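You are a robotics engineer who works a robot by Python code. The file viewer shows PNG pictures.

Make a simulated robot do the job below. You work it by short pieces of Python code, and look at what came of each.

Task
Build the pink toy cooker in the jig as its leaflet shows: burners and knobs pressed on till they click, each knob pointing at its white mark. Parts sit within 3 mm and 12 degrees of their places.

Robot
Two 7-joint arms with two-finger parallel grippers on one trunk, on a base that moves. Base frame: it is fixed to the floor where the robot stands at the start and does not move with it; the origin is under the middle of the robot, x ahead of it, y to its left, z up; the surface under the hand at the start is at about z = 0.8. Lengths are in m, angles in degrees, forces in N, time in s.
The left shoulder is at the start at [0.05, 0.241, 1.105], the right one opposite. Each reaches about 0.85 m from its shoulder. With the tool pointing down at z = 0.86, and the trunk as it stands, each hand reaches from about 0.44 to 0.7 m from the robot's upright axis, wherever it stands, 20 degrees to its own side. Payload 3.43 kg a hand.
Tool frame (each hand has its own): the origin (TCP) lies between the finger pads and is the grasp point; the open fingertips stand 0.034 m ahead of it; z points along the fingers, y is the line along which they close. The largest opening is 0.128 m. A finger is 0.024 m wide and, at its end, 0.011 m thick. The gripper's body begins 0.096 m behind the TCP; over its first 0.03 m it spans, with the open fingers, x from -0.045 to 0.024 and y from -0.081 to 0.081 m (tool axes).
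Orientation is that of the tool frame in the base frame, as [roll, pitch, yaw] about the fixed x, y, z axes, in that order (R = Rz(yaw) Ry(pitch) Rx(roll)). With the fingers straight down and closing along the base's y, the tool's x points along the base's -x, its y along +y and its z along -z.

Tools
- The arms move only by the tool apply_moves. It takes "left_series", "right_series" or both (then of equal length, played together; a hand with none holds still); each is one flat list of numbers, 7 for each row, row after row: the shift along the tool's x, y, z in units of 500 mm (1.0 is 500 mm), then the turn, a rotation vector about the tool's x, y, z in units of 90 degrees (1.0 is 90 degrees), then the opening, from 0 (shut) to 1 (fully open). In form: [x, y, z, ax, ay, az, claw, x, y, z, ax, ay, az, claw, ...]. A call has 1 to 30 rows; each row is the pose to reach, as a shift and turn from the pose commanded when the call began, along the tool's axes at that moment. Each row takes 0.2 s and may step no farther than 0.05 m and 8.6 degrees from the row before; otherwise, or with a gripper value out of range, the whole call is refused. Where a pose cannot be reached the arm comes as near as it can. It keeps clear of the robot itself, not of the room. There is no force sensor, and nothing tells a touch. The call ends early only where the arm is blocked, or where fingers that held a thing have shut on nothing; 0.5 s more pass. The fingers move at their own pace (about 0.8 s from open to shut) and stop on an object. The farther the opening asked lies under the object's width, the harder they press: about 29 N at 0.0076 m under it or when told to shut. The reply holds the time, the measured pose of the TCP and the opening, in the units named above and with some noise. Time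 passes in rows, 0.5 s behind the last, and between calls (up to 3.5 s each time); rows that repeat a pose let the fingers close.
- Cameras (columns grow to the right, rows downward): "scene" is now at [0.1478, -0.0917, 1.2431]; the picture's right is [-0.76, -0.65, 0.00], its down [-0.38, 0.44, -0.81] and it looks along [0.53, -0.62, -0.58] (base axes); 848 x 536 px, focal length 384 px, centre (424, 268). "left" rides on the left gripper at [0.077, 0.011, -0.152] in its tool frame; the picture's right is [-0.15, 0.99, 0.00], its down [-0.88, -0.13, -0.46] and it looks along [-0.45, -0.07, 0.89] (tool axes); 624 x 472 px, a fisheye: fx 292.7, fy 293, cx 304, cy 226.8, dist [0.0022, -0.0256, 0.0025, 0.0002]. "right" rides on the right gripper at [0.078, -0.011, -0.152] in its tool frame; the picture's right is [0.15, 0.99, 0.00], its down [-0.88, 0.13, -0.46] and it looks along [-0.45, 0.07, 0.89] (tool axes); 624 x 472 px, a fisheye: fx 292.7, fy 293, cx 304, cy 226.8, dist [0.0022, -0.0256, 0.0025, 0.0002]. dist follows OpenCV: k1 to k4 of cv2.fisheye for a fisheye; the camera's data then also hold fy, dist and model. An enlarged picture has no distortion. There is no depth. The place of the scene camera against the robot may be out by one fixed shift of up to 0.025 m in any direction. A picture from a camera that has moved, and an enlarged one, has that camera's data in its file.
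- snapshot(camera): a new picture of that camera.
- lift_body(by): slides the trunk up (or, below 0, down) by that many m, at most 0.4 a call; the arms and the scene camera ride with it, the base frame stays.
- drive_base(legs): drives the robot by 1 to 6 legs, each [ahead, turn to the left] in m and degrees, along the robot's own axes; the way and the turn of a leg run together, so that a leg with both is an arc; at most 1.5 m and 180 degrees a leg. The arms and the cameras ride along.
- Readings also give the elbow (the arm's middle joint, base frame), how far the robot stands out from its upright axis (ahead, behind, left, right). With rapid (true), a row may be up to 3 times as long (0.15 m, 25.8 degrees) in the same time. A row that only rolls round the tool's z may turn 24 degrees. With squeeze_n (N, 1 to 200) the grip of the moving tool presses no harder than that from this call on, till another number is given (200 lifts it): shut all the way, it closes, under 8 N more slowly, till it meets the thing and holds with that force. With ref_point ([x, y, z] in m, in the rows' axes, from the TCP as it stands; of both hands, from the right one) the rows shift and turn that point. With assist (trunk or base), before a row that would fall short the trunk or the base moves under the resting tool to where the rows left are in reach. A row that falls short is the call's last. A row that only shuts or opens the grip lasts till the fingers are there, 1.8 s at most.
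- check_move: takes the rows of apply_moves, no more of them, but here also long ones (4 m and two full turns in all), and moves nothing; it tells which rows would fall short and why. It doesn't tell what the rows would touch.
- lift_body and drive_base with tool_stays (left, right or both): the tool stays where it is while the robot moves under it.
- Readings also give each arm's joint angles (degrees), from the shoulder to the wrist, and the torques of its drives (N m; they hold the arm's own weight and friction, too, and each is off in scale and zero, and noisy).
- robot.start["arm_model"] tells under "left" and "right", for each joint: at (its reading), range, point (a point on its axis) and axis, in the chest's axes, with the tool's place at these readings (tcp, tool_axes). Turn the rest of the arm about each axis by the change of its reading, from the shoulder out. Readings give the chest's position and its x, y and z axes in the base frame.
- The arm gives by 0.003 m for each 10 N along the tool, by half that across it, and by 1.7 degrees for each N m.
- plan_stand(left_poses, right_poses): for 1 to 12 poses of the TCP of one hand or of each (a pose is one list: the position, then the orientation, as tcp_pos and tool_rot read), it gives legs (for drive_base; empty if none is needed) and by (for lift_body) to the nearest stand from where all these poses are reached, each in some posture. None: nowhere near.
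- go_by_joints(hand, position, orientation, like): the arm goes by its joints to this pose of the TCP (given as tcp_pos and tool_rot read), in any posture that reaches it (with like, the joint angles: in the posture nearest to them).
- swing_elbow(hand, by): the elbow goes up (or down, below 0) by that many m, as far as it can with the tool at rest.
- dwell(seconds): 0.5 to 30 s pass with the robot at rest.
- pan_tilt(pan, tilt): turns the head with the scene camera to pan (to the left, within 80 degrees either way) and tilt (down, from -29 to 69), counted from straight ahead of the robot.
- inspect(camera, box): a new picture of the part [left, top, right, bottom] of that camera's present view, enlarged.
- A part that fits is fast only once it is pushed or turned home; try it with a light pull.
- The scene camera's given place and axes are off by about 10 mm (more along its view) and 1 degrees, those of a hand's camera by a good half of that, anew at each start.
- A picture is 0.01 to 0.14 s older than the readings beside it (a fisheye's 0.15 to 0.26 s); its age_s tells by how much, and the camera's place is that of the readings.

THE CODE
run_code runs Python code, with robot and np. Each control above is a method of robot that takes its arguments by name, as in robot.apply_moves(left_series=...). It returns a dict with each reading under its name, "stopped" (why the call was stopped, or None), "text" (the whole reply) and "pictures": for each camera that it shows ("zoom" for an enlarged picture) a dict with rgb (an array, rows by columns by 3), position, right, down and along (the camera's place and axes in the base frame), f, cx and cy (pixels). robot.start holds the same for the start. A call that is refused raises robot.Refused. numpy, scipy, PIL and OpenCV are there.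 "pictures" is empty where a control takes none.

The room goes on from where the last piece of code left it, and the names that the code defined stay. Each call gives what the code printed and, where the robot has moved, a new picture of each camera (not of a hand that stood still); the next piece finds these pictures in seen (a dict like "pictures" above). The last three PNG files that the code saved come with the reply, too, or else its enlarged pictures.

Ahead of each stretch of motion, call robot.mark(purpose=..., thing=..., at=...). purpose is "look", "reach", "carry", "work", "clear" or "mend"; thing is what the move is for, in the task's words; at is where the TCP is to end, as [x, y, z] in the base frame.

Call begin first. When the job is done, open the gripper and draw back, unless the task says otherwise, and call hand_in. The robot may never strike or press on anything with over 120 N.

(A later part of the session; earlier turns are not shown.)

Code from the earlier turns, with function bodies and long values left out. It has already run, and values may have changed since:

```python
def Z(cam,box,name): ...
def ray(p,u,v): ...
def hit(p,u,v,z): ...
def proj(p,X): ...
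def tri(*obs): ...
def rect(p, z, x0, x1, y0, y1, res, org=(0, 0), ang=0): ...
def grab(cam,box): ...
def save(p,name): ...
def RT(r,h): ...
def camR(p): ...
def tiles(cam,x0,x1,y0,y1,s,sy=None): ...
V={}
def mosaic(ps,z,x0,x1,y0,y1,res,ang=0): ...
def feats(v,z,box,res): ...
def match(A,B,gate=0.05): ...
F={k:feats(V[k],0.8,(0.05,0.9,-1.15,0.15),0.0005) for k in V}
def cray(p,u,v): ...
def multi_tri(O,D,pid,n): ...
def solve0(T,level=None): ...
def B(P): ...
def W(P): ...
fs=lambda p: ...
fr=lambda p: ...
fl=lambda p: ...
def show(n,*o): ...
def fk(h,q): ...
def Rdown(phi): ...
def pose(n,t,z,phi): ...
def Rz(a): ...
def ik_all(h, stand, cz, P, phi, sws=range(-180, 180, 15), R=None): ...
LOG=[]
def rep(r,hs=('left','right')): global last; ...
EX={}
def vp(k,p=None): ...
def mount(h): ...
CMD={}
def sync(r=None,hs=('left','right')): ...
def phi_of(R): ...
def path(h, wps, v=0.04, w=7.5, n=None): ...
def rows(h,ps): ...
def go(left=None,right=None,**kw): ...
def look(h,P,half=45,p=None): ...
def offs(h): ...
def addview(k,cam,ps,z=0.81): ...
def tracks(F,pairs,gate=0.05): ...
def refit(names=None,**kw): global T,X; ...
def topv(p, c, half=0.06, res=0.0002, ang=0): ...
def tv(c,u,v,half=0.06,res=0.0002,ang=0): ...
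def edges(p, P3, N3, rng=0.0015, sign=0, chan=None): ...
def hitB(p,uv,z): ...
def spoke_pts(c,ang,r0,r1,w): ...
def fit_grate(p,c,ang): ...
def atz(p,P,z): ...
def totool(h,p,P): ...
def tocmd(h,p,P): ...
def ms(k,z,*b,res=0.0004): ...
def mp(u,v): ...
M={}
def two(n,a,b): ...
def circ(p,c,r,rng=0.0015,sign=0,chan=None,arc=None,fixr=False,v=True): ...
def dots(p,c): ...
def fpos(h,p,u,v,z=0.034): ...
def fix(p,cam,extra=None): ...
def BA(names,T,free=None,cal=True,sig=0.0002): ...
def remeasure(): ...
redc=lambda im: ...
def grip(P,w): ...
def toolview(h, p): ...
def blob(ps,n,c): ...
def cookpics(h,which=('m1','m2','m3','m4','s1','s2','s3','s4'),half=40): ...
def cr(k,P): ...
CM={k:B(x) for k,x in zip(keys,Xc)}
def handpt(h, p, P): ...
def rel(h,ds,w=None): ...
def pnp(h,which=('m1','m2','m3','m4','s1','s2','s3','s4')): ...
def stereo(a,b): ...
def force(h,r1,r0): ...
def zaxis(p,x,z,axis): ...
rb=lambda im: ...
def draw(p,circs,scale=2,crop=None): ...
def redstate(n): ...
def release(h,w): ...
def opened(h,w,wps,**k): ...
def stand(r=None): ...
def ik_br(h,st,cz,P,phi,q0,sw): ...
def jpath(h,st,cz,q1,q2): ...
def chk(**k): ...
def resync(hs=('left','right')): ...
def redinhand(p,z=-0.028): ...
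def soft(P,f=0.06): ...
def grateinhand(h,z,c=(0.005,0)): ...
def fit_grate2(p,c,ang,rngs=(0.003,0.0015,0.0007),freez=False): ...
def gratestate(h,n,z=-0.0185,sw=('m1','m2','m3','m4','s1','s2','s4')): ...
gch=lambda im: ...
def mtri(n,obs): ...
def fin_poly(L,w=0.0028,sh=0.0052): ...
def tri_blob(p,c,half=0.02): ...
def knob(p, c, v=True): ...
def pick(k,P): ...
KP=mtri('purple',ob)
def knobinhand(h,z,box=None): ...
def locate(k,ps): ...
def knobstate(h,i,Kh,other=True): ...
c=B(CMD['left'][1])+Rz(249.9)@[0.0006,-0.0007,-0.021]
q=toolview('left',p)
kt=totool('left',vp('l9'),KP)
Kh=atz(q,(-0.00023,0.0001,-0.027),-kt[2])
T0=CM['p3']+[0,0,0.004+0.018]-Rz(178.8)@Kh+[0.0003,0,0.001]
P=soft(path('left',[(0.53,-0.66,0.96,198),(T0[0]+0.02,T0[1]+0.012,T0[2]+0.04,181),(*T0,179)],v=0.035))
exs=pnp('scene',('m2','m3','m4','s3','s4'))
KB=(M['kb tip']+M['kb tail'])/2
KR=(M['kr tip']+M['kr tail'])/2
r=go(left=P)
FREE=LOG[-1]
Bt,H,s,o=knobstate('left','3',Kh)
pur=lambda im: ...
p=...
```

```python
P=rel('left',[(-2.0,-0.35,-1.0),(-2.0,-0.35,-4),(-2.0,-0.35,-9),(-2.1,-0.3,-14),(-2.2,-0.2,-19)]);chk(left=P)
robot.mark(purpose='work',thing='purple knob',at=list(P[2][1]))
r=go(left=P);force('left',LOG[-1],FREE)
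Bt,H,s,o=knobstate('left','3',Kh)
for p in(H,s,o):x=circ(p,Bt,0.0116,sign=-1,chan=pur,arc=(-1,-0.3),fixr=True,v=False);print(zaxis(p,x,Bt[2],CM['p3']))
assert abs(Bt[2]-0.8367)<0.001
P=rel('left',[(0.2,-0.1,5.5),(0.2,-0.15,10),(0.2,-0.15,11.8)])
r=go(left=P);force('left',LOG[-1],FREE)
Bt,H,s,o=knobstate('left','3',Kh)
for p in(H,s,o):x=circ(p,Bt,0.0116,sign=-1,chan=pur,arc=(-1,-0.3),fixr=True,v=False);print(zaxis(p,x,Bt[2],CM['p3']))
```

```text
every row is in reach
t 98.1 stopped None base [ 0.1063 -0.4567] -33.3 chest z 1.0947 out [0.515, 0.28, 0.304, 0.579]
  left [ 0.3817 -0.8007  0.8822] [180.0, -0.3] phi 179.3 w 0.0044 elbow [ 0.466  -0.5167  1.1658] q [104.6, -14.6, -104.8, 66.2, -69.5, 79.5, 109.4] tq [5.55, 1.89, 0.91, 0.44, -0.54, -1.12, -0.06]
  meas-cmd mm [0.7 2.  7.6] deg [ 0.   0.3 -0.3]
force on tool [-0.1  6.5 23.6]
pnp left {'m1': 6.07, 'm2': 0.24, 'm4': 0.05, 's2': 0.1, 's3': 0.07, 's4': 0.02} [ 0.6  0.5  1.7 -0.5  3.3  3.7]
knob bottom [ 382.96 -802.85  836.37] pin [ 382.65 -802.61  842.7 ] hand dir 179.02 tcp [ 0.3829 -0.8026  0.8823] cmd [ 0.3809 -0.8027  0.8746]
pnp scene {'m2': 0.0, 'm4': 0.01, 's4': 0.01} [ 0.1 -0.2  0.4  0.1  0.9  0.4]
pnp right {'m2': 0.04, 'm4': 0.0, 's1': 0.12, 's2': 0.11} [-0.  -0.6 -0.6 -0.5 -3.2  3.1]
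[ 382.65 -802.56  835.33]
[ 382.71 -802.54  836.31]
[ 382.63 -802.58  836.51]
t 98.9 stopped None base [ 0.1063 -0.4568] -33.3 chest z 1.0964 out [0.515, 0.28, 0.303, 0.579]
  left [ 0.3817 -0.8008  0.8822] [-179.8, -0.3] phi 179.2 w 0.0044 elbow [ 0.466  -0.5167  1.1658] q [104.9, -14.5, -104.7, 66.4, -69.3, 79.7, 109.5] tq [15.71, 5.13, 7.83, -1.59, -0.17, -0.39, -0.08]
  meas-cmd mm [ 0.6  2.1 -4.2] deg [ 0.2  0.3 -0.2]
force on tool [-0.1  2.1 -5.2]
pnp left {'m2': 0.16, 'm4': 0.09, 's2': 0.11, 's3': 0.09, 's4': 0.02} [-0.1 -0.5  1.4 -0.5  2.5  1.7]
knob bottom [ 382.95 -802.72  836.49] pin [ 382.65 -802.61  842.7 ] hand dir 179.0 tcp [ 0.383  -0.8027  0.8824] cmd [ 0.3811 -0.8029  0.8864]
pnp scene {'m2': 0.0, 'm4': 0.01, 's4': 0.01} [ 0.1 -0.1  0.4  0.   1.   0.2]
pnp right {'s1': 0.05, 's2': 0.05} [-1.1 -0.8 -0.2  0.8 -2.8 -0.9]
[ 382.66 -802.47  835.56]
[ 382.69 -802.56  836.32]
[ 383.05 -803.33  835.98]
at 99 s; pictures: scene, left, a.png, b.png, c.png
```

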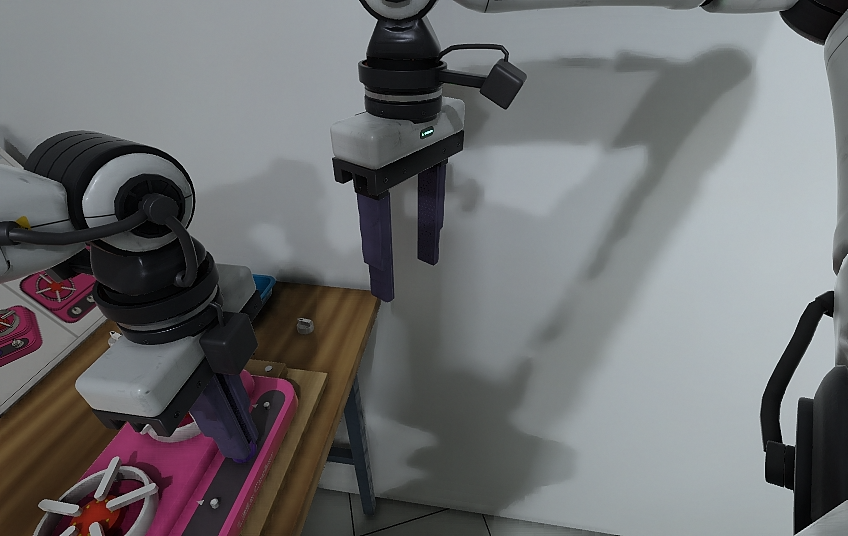

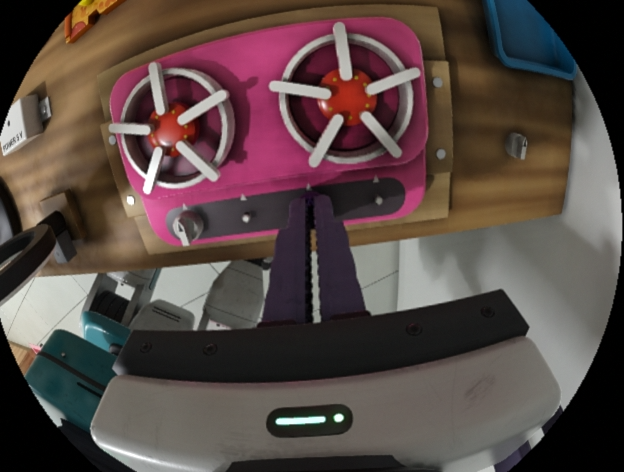

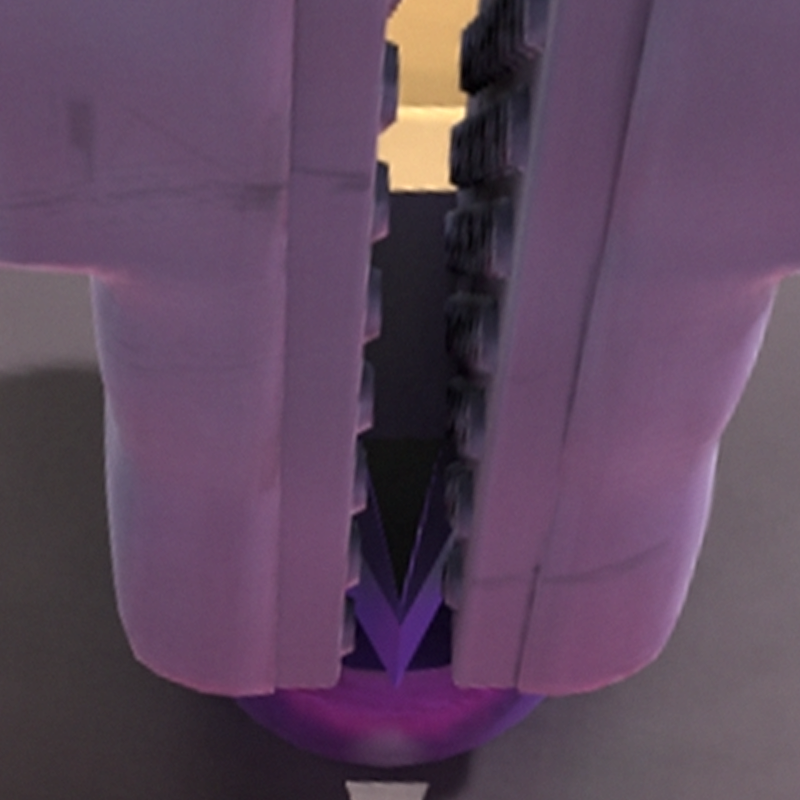

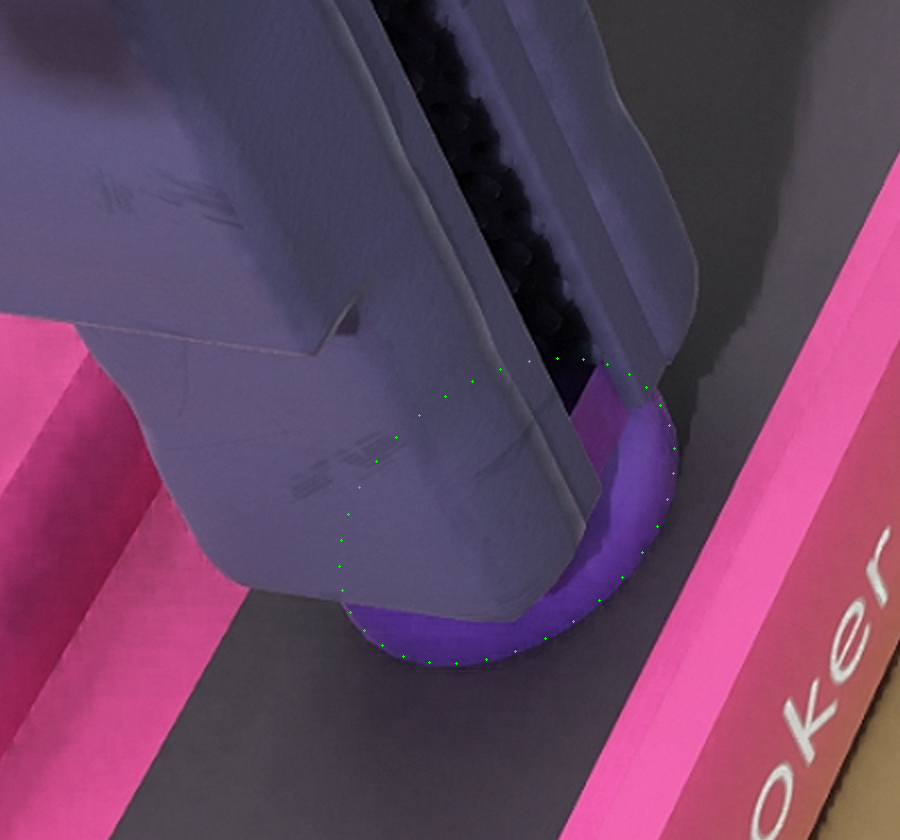

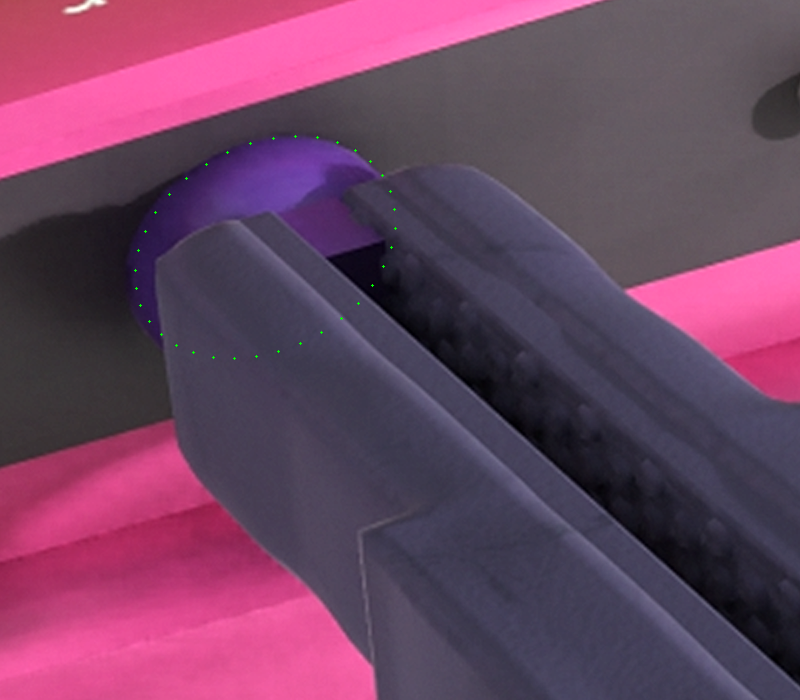

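```python
p0=B(CMD['left'][1])
P=opened('left',0.018,[(p0[0],p0[1],0.925,179,0.02),(0.45,-0.73,1.0,179,0.06),(0.55,-0.59,1.075,179,0.1)],v=0.04);chk(left=P)
robot.mark(purpose='clear',thing='purple knob',at=list(P[-1][1]))
r=go(left=P)
for hd in(-2,1,4,7):
    st=(0.106,-0.455,hd)
    for nm_,P_,phi in[('kb',(0.654,-0.948,0.843),-18.5),('kr',(0.404,-1.011,0.843),-10),('p2',(0.384,-0.752,0.872),-1),('p4',(0.382,-0.853,0.872),-1)]:
        q=ik_br('right',st,1.095,P_,phi,[-60,135,25,80,120,-55,10],120);print(hd,nm_,None if q is None else q.round(0))
```

```text
every row is in reach
t 102.5 stopped None base [ 0.1063 -0.4568] -33.3 chest z 1.0963 out [0.539, 0.28, 0.442, 0.58]
  left [ 0.5509 -0.5891  1.0725] [179.8, -0.1] phi 179.0 w 0.1006 elbow [ 0.5517 -0.2946  1.246 ] q [123.1, 29.7, -96.7, 89.3, -61.5, 100.0, 92.7] tq [13.11, 1.76, 5.93, -1.28, -0.06, 0.1, -0.06]
  meas-cmd mm [ 0.9  0.9 -2.5] deg [-0.2  0.1  0. ]
-2 kb [-66. 142.  24.  52. 139. -67.   9.]
-2 kr [ 13. 112. -35. 105. 107. -65.   9.]
-2 p2 [-21. 121.  16. 141. 103. -63.  57.]
-2 p4 [  7. 118. -20. 133. 105. -63.  31.]
1 kb [-66. 132.  35.  57. 125. -70.  15.]
1 kr [ 25. 114. -48. 106. 107. -65.   9.]
1 p2 [-12. 120.   6. 143. 103. -62.  57.]
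1 p4 [ 18. 120. -31. 135. 104. -63.  31.]
4 kb [-66. 124.  42.  61. 116. -73.  18.]
4 kr [ 34. 117. -58. 107. 106. -64.   8.]
4 p2 None
4 p4 [ 27. 122. -41. 136. 104. -63.  29.]
7 kb [-61. 119.  37.  65. 115. -73.  19.]
7 kr [ 42. 120. -67. 108. 106. -64.   6.]
7 p2 None
7 p4 [ 34. 126. -50. 138. 104. -63.  28.]
at 103 s; pictures: scene, left
```

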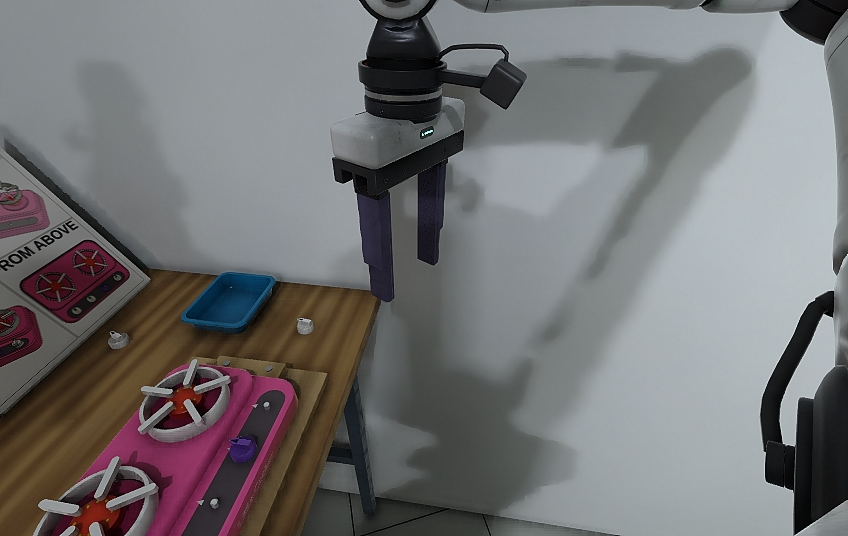

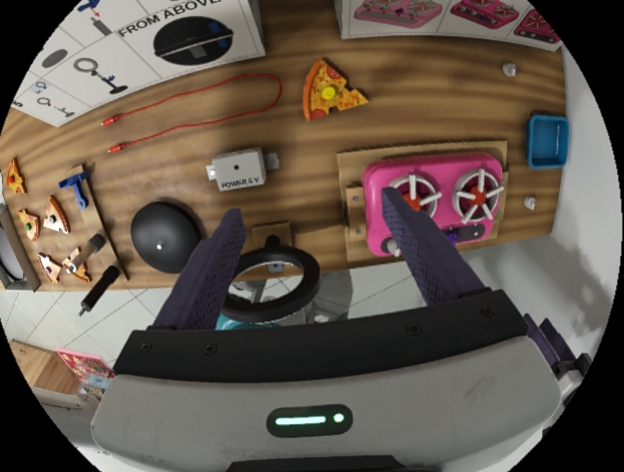

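```python
KB=np.array([0.6547,-0.9482,0.8172]);KR=np.array([0.4043,-1.0105,0.8168])
robot.mark(purpose='reach',thing='white knob',at=list(W(KB+[0,0,0.027])))
rep(robot.drive_base(legs=[[-0.022,37]]));resync()
st=stand()
for nm_,P_,phi in[('kb',(0.654,-0.948,0.843),-18.5),('kr',(0.404,-1.011,0.843),-10),('p2',(0.384,-0.752,0.872),-1),('p4',(0.382,-0.853,0.872),-1)]:
    q=ik_br('right',st,1.095,P_,phi,[-60,135,25,80,120,-55,10],120);print(nm_,None if q is None else q.round(0))
P=soft(path('right',[(0.615,-0.885,0.94,-11,0.035),(KB[0],KB[1],0.888,-18.3,0.02),(KB[0],KB[1],0.867,-18.3,0.02)],v=0.04))
chk(right=P+[(P[-1][0],P[-1][1]-[0,0,0.027],0.1),(Rdown(-10),W([0.5,-0.84,0.95]),0),(Rdown(-1),W([0.384,-0.752,0.92]),0),(Rdown(-1),W([0.384,-0.752,0.872]),0)])
r=go(right=P)
x,p,q=knobinhand('right',-0.05);save(p,'a')
```

```text
t 104.9 stopped None base [ 0.0879 -0.4479] 3.2 chest z 1.0949 out [0.539, 0.28, 0.442, 0.579]
  left [ 0.5238 -0.2926  1.0724] [179.9, -0.2] phi -144.5 w 0.1006 elbow [ 0.3509 -0.056   1.2508] q [123.1, 29.7, -96.7, 89.3, -61.5, 100.0, 92.7] tq [12.61, 1.39, 5.82, -1.66, -0.13, 0.09, -0.07]
  right [ 0.4922 -0.7717  0.9889] [-179.8, 0.1] phi 7.4 w 0.0696 elbow [ 0.2475 -0.9447  1.2372] q [-24.7, 119.4, 34.6, 111.6, 116.9, -86.1, 31.4] tq [8.45, 6.53, 4.9, -2.96, 0.02, 0.03, -0.02]
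kb [-66. 134.  28.  51. 132. -70.  10.]
kr [ 26. 114. -50. 103. 108. -65.   7.]
p2 [ -8. 119.  -0. 141. 103. -63.  54.]
p4 [ 20. 120. -34. 132. 105. -64.  29.]
every row is in reach
t 107.2 stopped None base [ 0.0879 -0.4479] 3.2 chest z 1.0949 out [0.588, 0.28, 0.442, 0.602]
  right [ 0.6557 -0.9502  0.8682] [-179.9, 0.0] phi -18.0 w 0.0217 elbow [ 0.3666 -0.8962  1.1683] q [-66.3, 132.2, 36.4, 49.6, 125.9, -75.5, 10.8] tq [14.14, 3.63, 3.09, -3.48, -0.09, 0.1, 0.05]
  meas-cmd mm [ 1.  -2.   1.2] deg [ 0.1 -0.  -0.3]
knob [-1.371  2.421  0.332  0.997] z -0.05 res 1.7e-05
knob in hand by size [ 0.0002  0.0027 -0.054 ] at given z [-0.0014  0.0024]
at 107 s; pictures: scene, right, left, a.png
```

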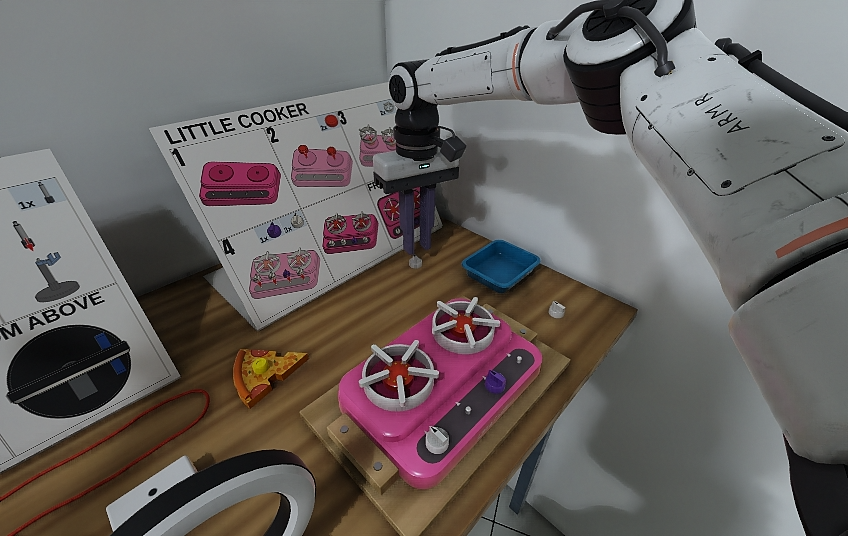

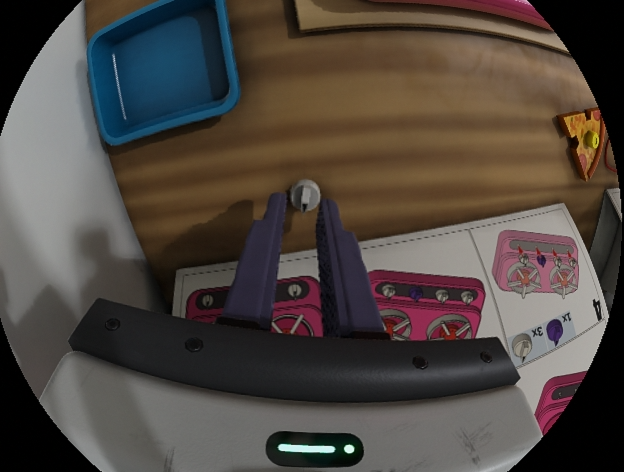

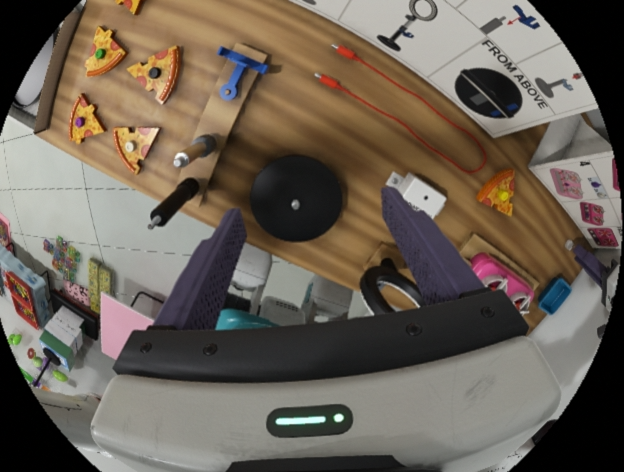

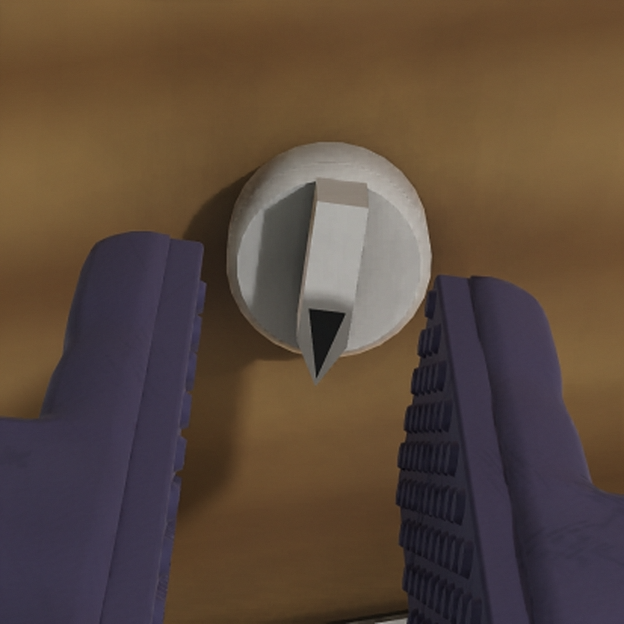

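```python
def locateR(k,ps):
    addview(k,'right',ps);nm=['s0','r0','s2','r2','r3','l5',k];T6=tracks(F,[(a,k) for a in nm[:-1]],0.25)
    _,e=BA(nm,T6,free=[k],cal=False,sig=0.001);T6=[t for t,a in zip(T6,e) if a<0.0012];_,e=BA(nm,T6,free=[k],cal=False);print(len(T6),np.median(e),EX[k]*1000)
locateR('r5',[p,grab('right',[350,230,490,370]),grab('right',[460,200,600,340]),grab('right',[160,230,300,370])])
print('tcp',handpt('right',vp('r5'),np.zeros(3)))
exs=pnp('scene',('m2','m4','s1','s2','s4'));V['s5']=dict(cam='scene',ps=[look('scene',KB,60),look('scene',KR,60)]);EX['s5']=exs
def ktri(n,K,ks):
    ob=[]
    for k in ks:
        x=knob(pick(k,K),K);ob.append((k,np.r_[x[:2],K[2]]))
    return mtri(n,ob)
KB=ktri('kb',KB,('r2','s2','s5','r5'));KR=ktri('kr',KR,('r2','s2','s5'))
print('tool',totool('right',vp('r5'),KB))
save(topv(q,(0,0,-0.051),0.02,0.00005),'a')
```

```text
56 7.727578965362636e-05 [-0.4776  1.4399 -0.7839 -2.9614  0.6592  3.6707]
tcp [ 0.6572 -0.9507  0.8688]
pnp scene {'m2': 0.08, 'm4': 0.01, 's1': 0.06, 's2': 0.21, 's4': 0.03} [ 0.  -0.2 -0.3 -0.7  0.   1. ]
knob [ 656.064 -948.491  -17.79     1.023] z 0.8172 res 9.5e-05
knob [ 655.875 -948.282  -17.819    1.063] z 0.8172 res 7.8e-05
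knob [ 655.902 -947.989  -18.324    1.03 ] z 0.8172 res 4.6e-05
knob [ 657.402 -948.149  -17.783    1.006] z 0.8172 res 1.9e-05
kb [ 0.6568 -0.9486  0.8165] [0.0003 0.0004 0.0002 0.0009]
knob [  404.585 -1010.236   -10.14      1.036] z 0.8168 res 5.7e-05
knob [  404.584 -1010.652    -8.162     0.999] z 0.8168 res 9.8e-05
knob [  404.504 -1010.387    -9.222     1.033] z 0.8168 res 5.2e-05
kr [ 0.4045 -1.0102  0.8171] [0.0001 0.0001 0.0001]
tool [0.0011 0.0019 0.0523]
at 107 s; pictures: a.png
```

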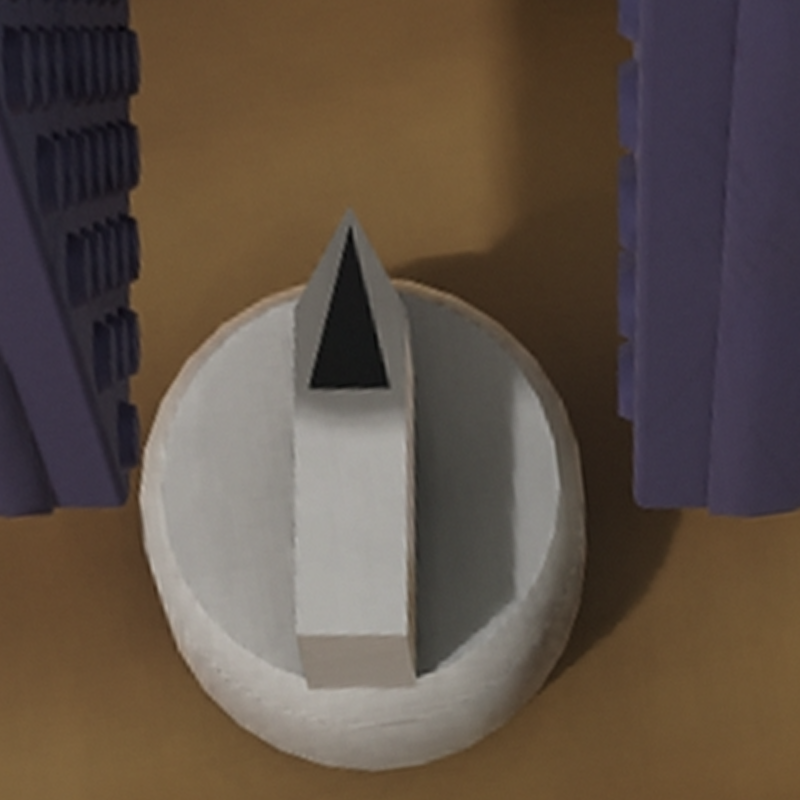

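```python
c=B(CMD['right'][1])+Rz(-18)@[-0.0006,0.0025,-0.024]
P=grip(path('right',[(c[0],c[1],c[2]+0.012,-18,0.018),(*c,-18,0.017)],v=0.015),0.0);chk(right=P)
robot.mark(purpose='reach',thing='white knob',at=list(P[-1][1]))
r=go(right=P)
p=grab('right',[258,160,348,250]);q=toolview('right',p);save(np.clip(topv(q,(0,0,-0.027),0.02,0.00005)*1.6,0,255).astype(np.uint8),'c')
locateR('r6',[p,grab('right',[350,250,490,390]),grab('right',[470,210,610,350]),grab('right',[150,250,290,390])])
kt=totool('right',vp('r6'),KB+[0,0,0.0003]);print('tool',kt)
x=circ(q,(0,0,-kt[2]-0.018),0.0116,arc=(-1,-0.75),chan=lambda im:im,fixr=True)
assert r['stopped'] is None and 0.003<r['right_gripper_width']<0.007 and abs(kt[2]-0.027)<0.002
Kh=np.array([x[0],0,-kt[2]])
T0=CM['p2']+[0,0,0.004+0.018]-Rz(-1.2)@Kh+[-0.001,0.002,0]
P=soft(path('right',[(c[0],c[1],0.89,-18),(0.55,-0.872,0.955,-11),(T0[0]+0.02,T0[1]-0.014,T0[2]+0.042,-2),(*T0,-1.3)],v=0.035));chk(right=P+[(P[-1][0],P[-1][1]-[0,0,0.02],0)])
robot.mark(purpose='carry',thing='white knob',at=list(P[-1][1]))
r=go(right=P);FREE=LOG[-1]
Bt,H,s,o=knobstate('right','2',Kh,False)
for p in(H,s):circ(p,Bt,0.0116,sign=-1,arc=(-1,-0.3),fixr=True)
```

```text
every row is in reach
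t 109.1 stopped None base [ 0.0879 -0.4479] 3.2 chest z 1.095 out [0.588, 0.28, 0.442, 0.598]
  right [ 0.6542 -0.9473  0.8447] [-179.9, -0.1] phi -18.1 w 0.0048 elbow [ 0.3736 -0.8917  1.1666] q [-66.7, 134.2, 29.7, 50.7, 131.9, -70.5, 9.8] tq [13.82, 3.28, 3.11, -3.97, -0.02, -0.01, -0.03]
  meas-cmd mm [-0.7 -1.7  1.7] deg [0.1 0.1 0.1]
21 9.222608912398028e-05 [-0.1304  0.3933 -0.1179  0.3009  0.1127  0.6556]
tool [-0.0027 -0.001   0.027 ]
circle [ 1.71 -0.   11.6 ] res 3.4e-05 r/h 0.0596
every row is in reach
t 112.5 stopped None base [ 0.0879 -0.4479] 3.2 chest z 1.0954 out [0.539, 0.28, 0.442, 0.602]
  right [ 0.3825 -0.7498  0.8919] [-179.9, 0.2] phi -1.2 w 0.0048 elbow [ 0.1948 -0.9715  1.2068] q [-5.0, 111.3, 5.2, 140.9, 103.4, -73.5, 55.4] tq [5.19, 7.42, 3.51, -1.81, 0.07, -0.06, -0.07]
  meas-cmd mm [1.5 0.7 0.2] deg [ 0.1 -0.2 -0.1]
pnp right {'m4': 0.07, 's1': 0.01, 's2': 0.03, 's3': 0.04, 's4': 0.02} [-0.9  1.3 -2.4 -0.3 -3.2  1.7]
knob bottom [ 383.66 -752.56  849.96] pin [ 383.7  -752.47  842.7 ] hand dir -1.33 tcp [ 0.3817 -0.7523  0.895 ] cmd [ 0.381  -0.7504  0.8917]
pnp scene {'m4': 0.07, 's1': 0.1, 's2': 0.15, 's4': 0.04} [-0.3  0.2 -0.1  0.1  0.5  0.9]
circle [ 383.57 -752.55   11.6 ] res 1.5e-05 r/h 0.05974
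circle [ 384.19 -750.97   11.6 ] res 0.000326 r/h 0.03163
at 113 s; pictures: scene, right, c.png, a.png, b.png
```

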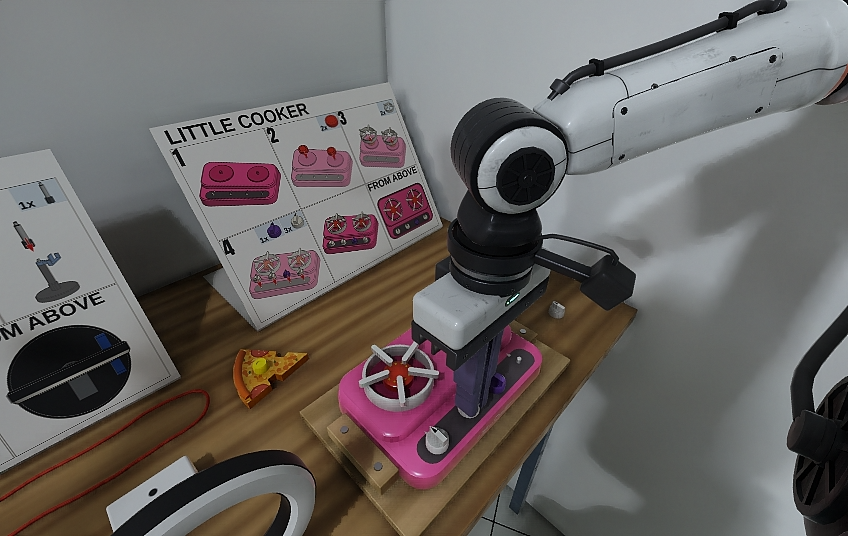

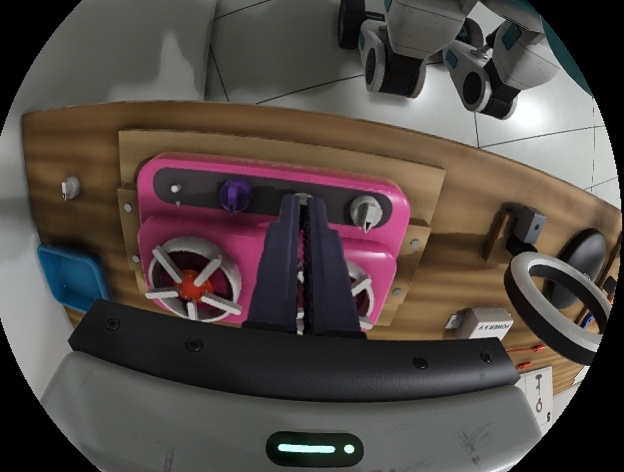

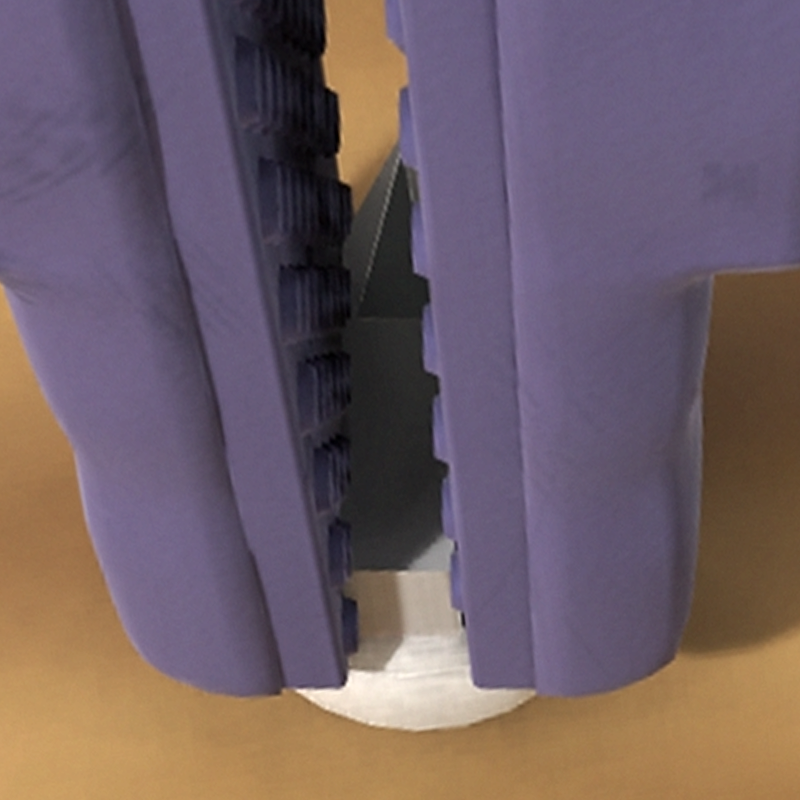

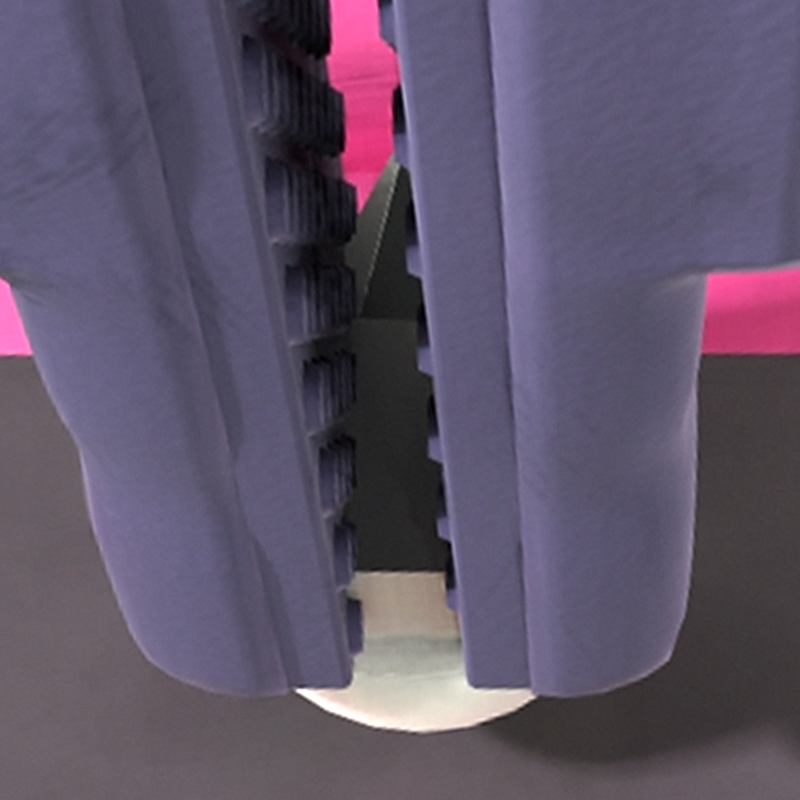

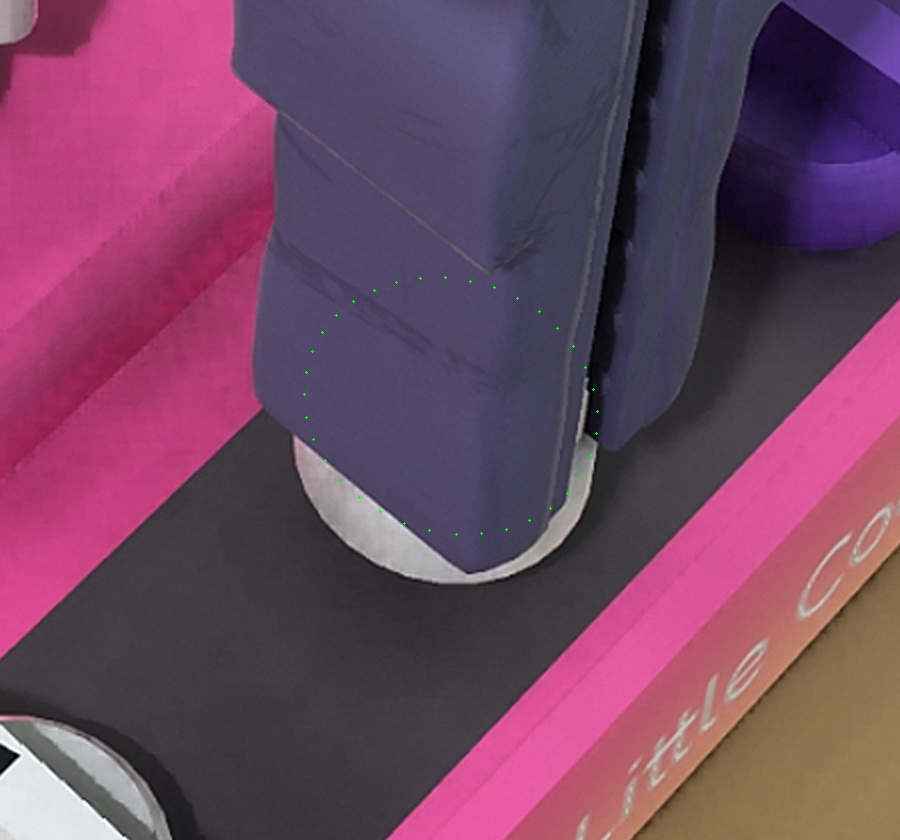

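```python
rep(robot.dwell(seconds=0.5),['right']);FREE=LOG[-1]
Bt,H,s,o=knobstate('right','2',Kh,False)
xs=[circ(p,Bt,0.0116,rng=0.002,sign=-1,arc=(-1,-0.3),fixr=True) for p in(H,s)]
stereo((H,np.r_[xs[0][:2],Bt[2]]),(s,np.r_[xs[1][:2],Bt[2]]))
```

```text
t 113.0 stopped None base [ 0.0879 -0.4479] 3.2 chest z 1.0954 out [0.539, 0.28, 0.442, 0.602]
  right [ 0.3825 -0.7499  0.8922] [-179.9, 0.2] phi -1.2 w 0.0048 elbow [ 0.1948 -0.9715  1.2068] q [-5.0, 111.3, 5.2, 140.8, 103.5, -73.5, 55.4] tq [4.68, 7.97, 4.03, -1.91, 0.06, -0.06, 0.01]
pnp right {'m4': 0.01, 's1': 0.04, 's2': 0.04, 's3': 0.02, 's4': 0.02} [ 0.  -1.1  1.1  0.  -0.8  3.1]
knob bottom [ 383.05 -751.45  846.03] pin [ 383.7  -752.47  842.7 ] hand dir -1.34 tcp [ 0.3811 -0.7513  0.891 ] cmd [ 0.381  -0.7504  0.8917]
pnp scene {'m4': 0.12, 's1': 0.1, 's2': 0.15, 's4': 0.06} [-0.4  0.3 -0.1  0.1  0.7  0.7]
circle [ 382.95 -751.47   11.6 ] res 3e-05 r/h 0.05972
circle [ 383.16 -751.35   11.6 ] res 4.5e-05 r/h 0.03129
stereo [ 383.15 -751.46  845.79] 0.09
at 113 s; pictures: scene, a.png, b.png
```

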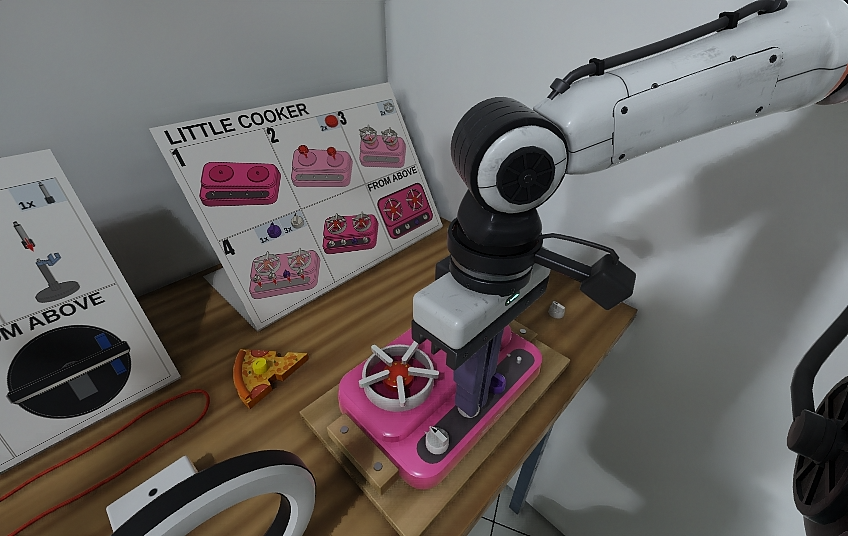

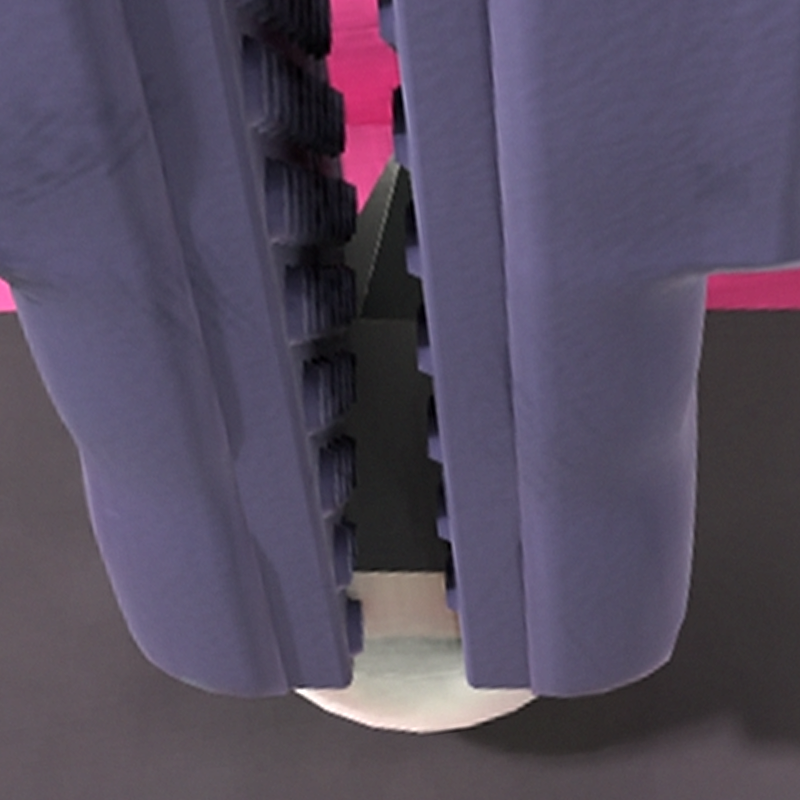

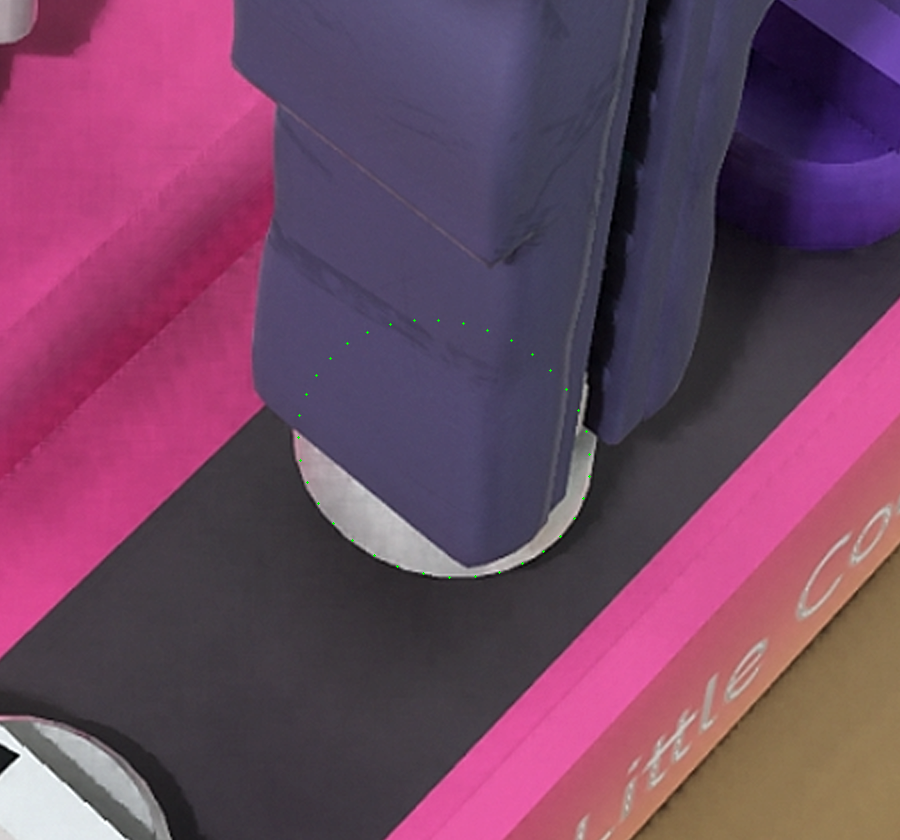

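```python
def press_knob(i,dx,dy,trav):
    P=rel('right',[(dx,dy,-1.0),(dx,dy,-4),(dx,dy,-trav),(dx-0.1,dy,-trav-5),(dx-0.2,dy,-trav-9.3)]);chk(right=P)
    robot.mark(purpose='work',thing='white knob',at=list(P[2][1]))
    r=go(right=P);force('right',LOG[-1],FREE)
    Bt,H,s,o=knobstate('right',i,Kh,False)
    for p in(H,s):x=circ(p,Bt,0.0116,sign=-1,arc=(-1,-0.3),fixr=True,v=False);print(zaxis(p,x,Bt[2],CM['p'+i]))
    assert abs(Bt[2]-0.8366)<0.001
    r=go(right=rel('right',[(0.1,0,5.5),(0.2,0,10),(0.2,0,11.7)]));force('right',LOG[-1],FREE)
    Bt,H,s,o=knobstate('right',i,Kh,False)
    for p in(H,s):x=circ(p,Bt,0.0116,sign=-1,arc=(-1,-0.3),fixr=True,v=False);print(zaxis(p,x,Bt[2],CM['p'+i]))
press_knob('2',0.5,-1.0,9.4)
```

```text
every row is in reach
t 114.3 stopped None base [ 0.0878 -0.4479] 3.2 chest z 1.0955 out [0.538, 0.28, 0.443, 0.602]
  right [ 0.3813 -0.7513  0.8824] [-179.8, 0.5] phi -1.4 w 0.0048 elbow [ 0.1961 -0.9718  1.2074] q [-6.9, 110.9, 4.4, 140.9, 100.8, -72.2, 55.9] tq [-0.94, 5.92, -0.19, -0.38, -0.41, 0.54, 0.01]
  meas-cmd mm [-0.   0.1  9.4] deg [ 0.2 -0.5  0.1]
force on tool [-1.9 -1.8 24.7]
pnp right {'m4': 0.05, 's1': 0.04, 's2': 0.05, 's3': 0.03, 's4': 0.07} [ 1.  -0.9  0.3 -1.2 -1.2  1. ]
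knob bottom [ 383.72 -752.6   836.13] pin [ 383.7  -752.47  842.7 ] hand dir -1.34 tcp [ 0.3816 -0.7523  0.8811] cmd [ 0.3813 -0.7514  0.873 ]
pnp scene {'m4': 0.12, 's1': 0.1, 's2': 0.16, 's4': 0.06} [-0.3  0.2 -0.1  0.1  0.4  0.7]
[ 383.71 -752.62  835.92]
[ 383.8  -752.41  835.97]
t 115.3 stopped None base [ 0.0879 -0.4479] 3.2 chest z 1.0962 out [0.539, 0.28, 0.442, 0.603]
  right [ 0.3812 -0.7512  0.8836] [-180.0, 0.4] phi -1.3 w 0.0048 elbow [ 0.1982 -0.9754  1.205 ] q [-5.5, 110.7, 3.9, 141.0, 101.6, -72.7, 55.6] tq [4.68, 8.72, 3.72, -1.29, 0.15, -0.47, -0.06]
  meas-cmd mm [-0.3  0.2 -1.1] deg [ 0.  -0.4  0. ]
force on tool [ 2.7  1.6 -2.5]
pnp right {'m4': 0.03, 's1': 0.06, 's2': 0.06, 's3': 0.02, 's4': 0.02} [ 0.1 -1.4  2.4 -1.1 -1.2  2.7]
knob bottom [ 383.76 -752.62  836.09] pin [ 383.7  -752.47  842.7 ] hand dir -1.37 tcp [ 0.3817 -0.7526  0.8811] cmd [ 0.3815 -0.7514  0.8847]
pnp scene {'m4': 0.06, 's1': 0.09, 's2': 0.14, 's4': 0.03} [-0.2  0.2 -0.2  0.1  0.5  1. ]
[ 383.72 -752.62  835.96]
[ 383.3  -752.71  837.84]
at 115 s; pictures: scene, right, a.png, b.png
```

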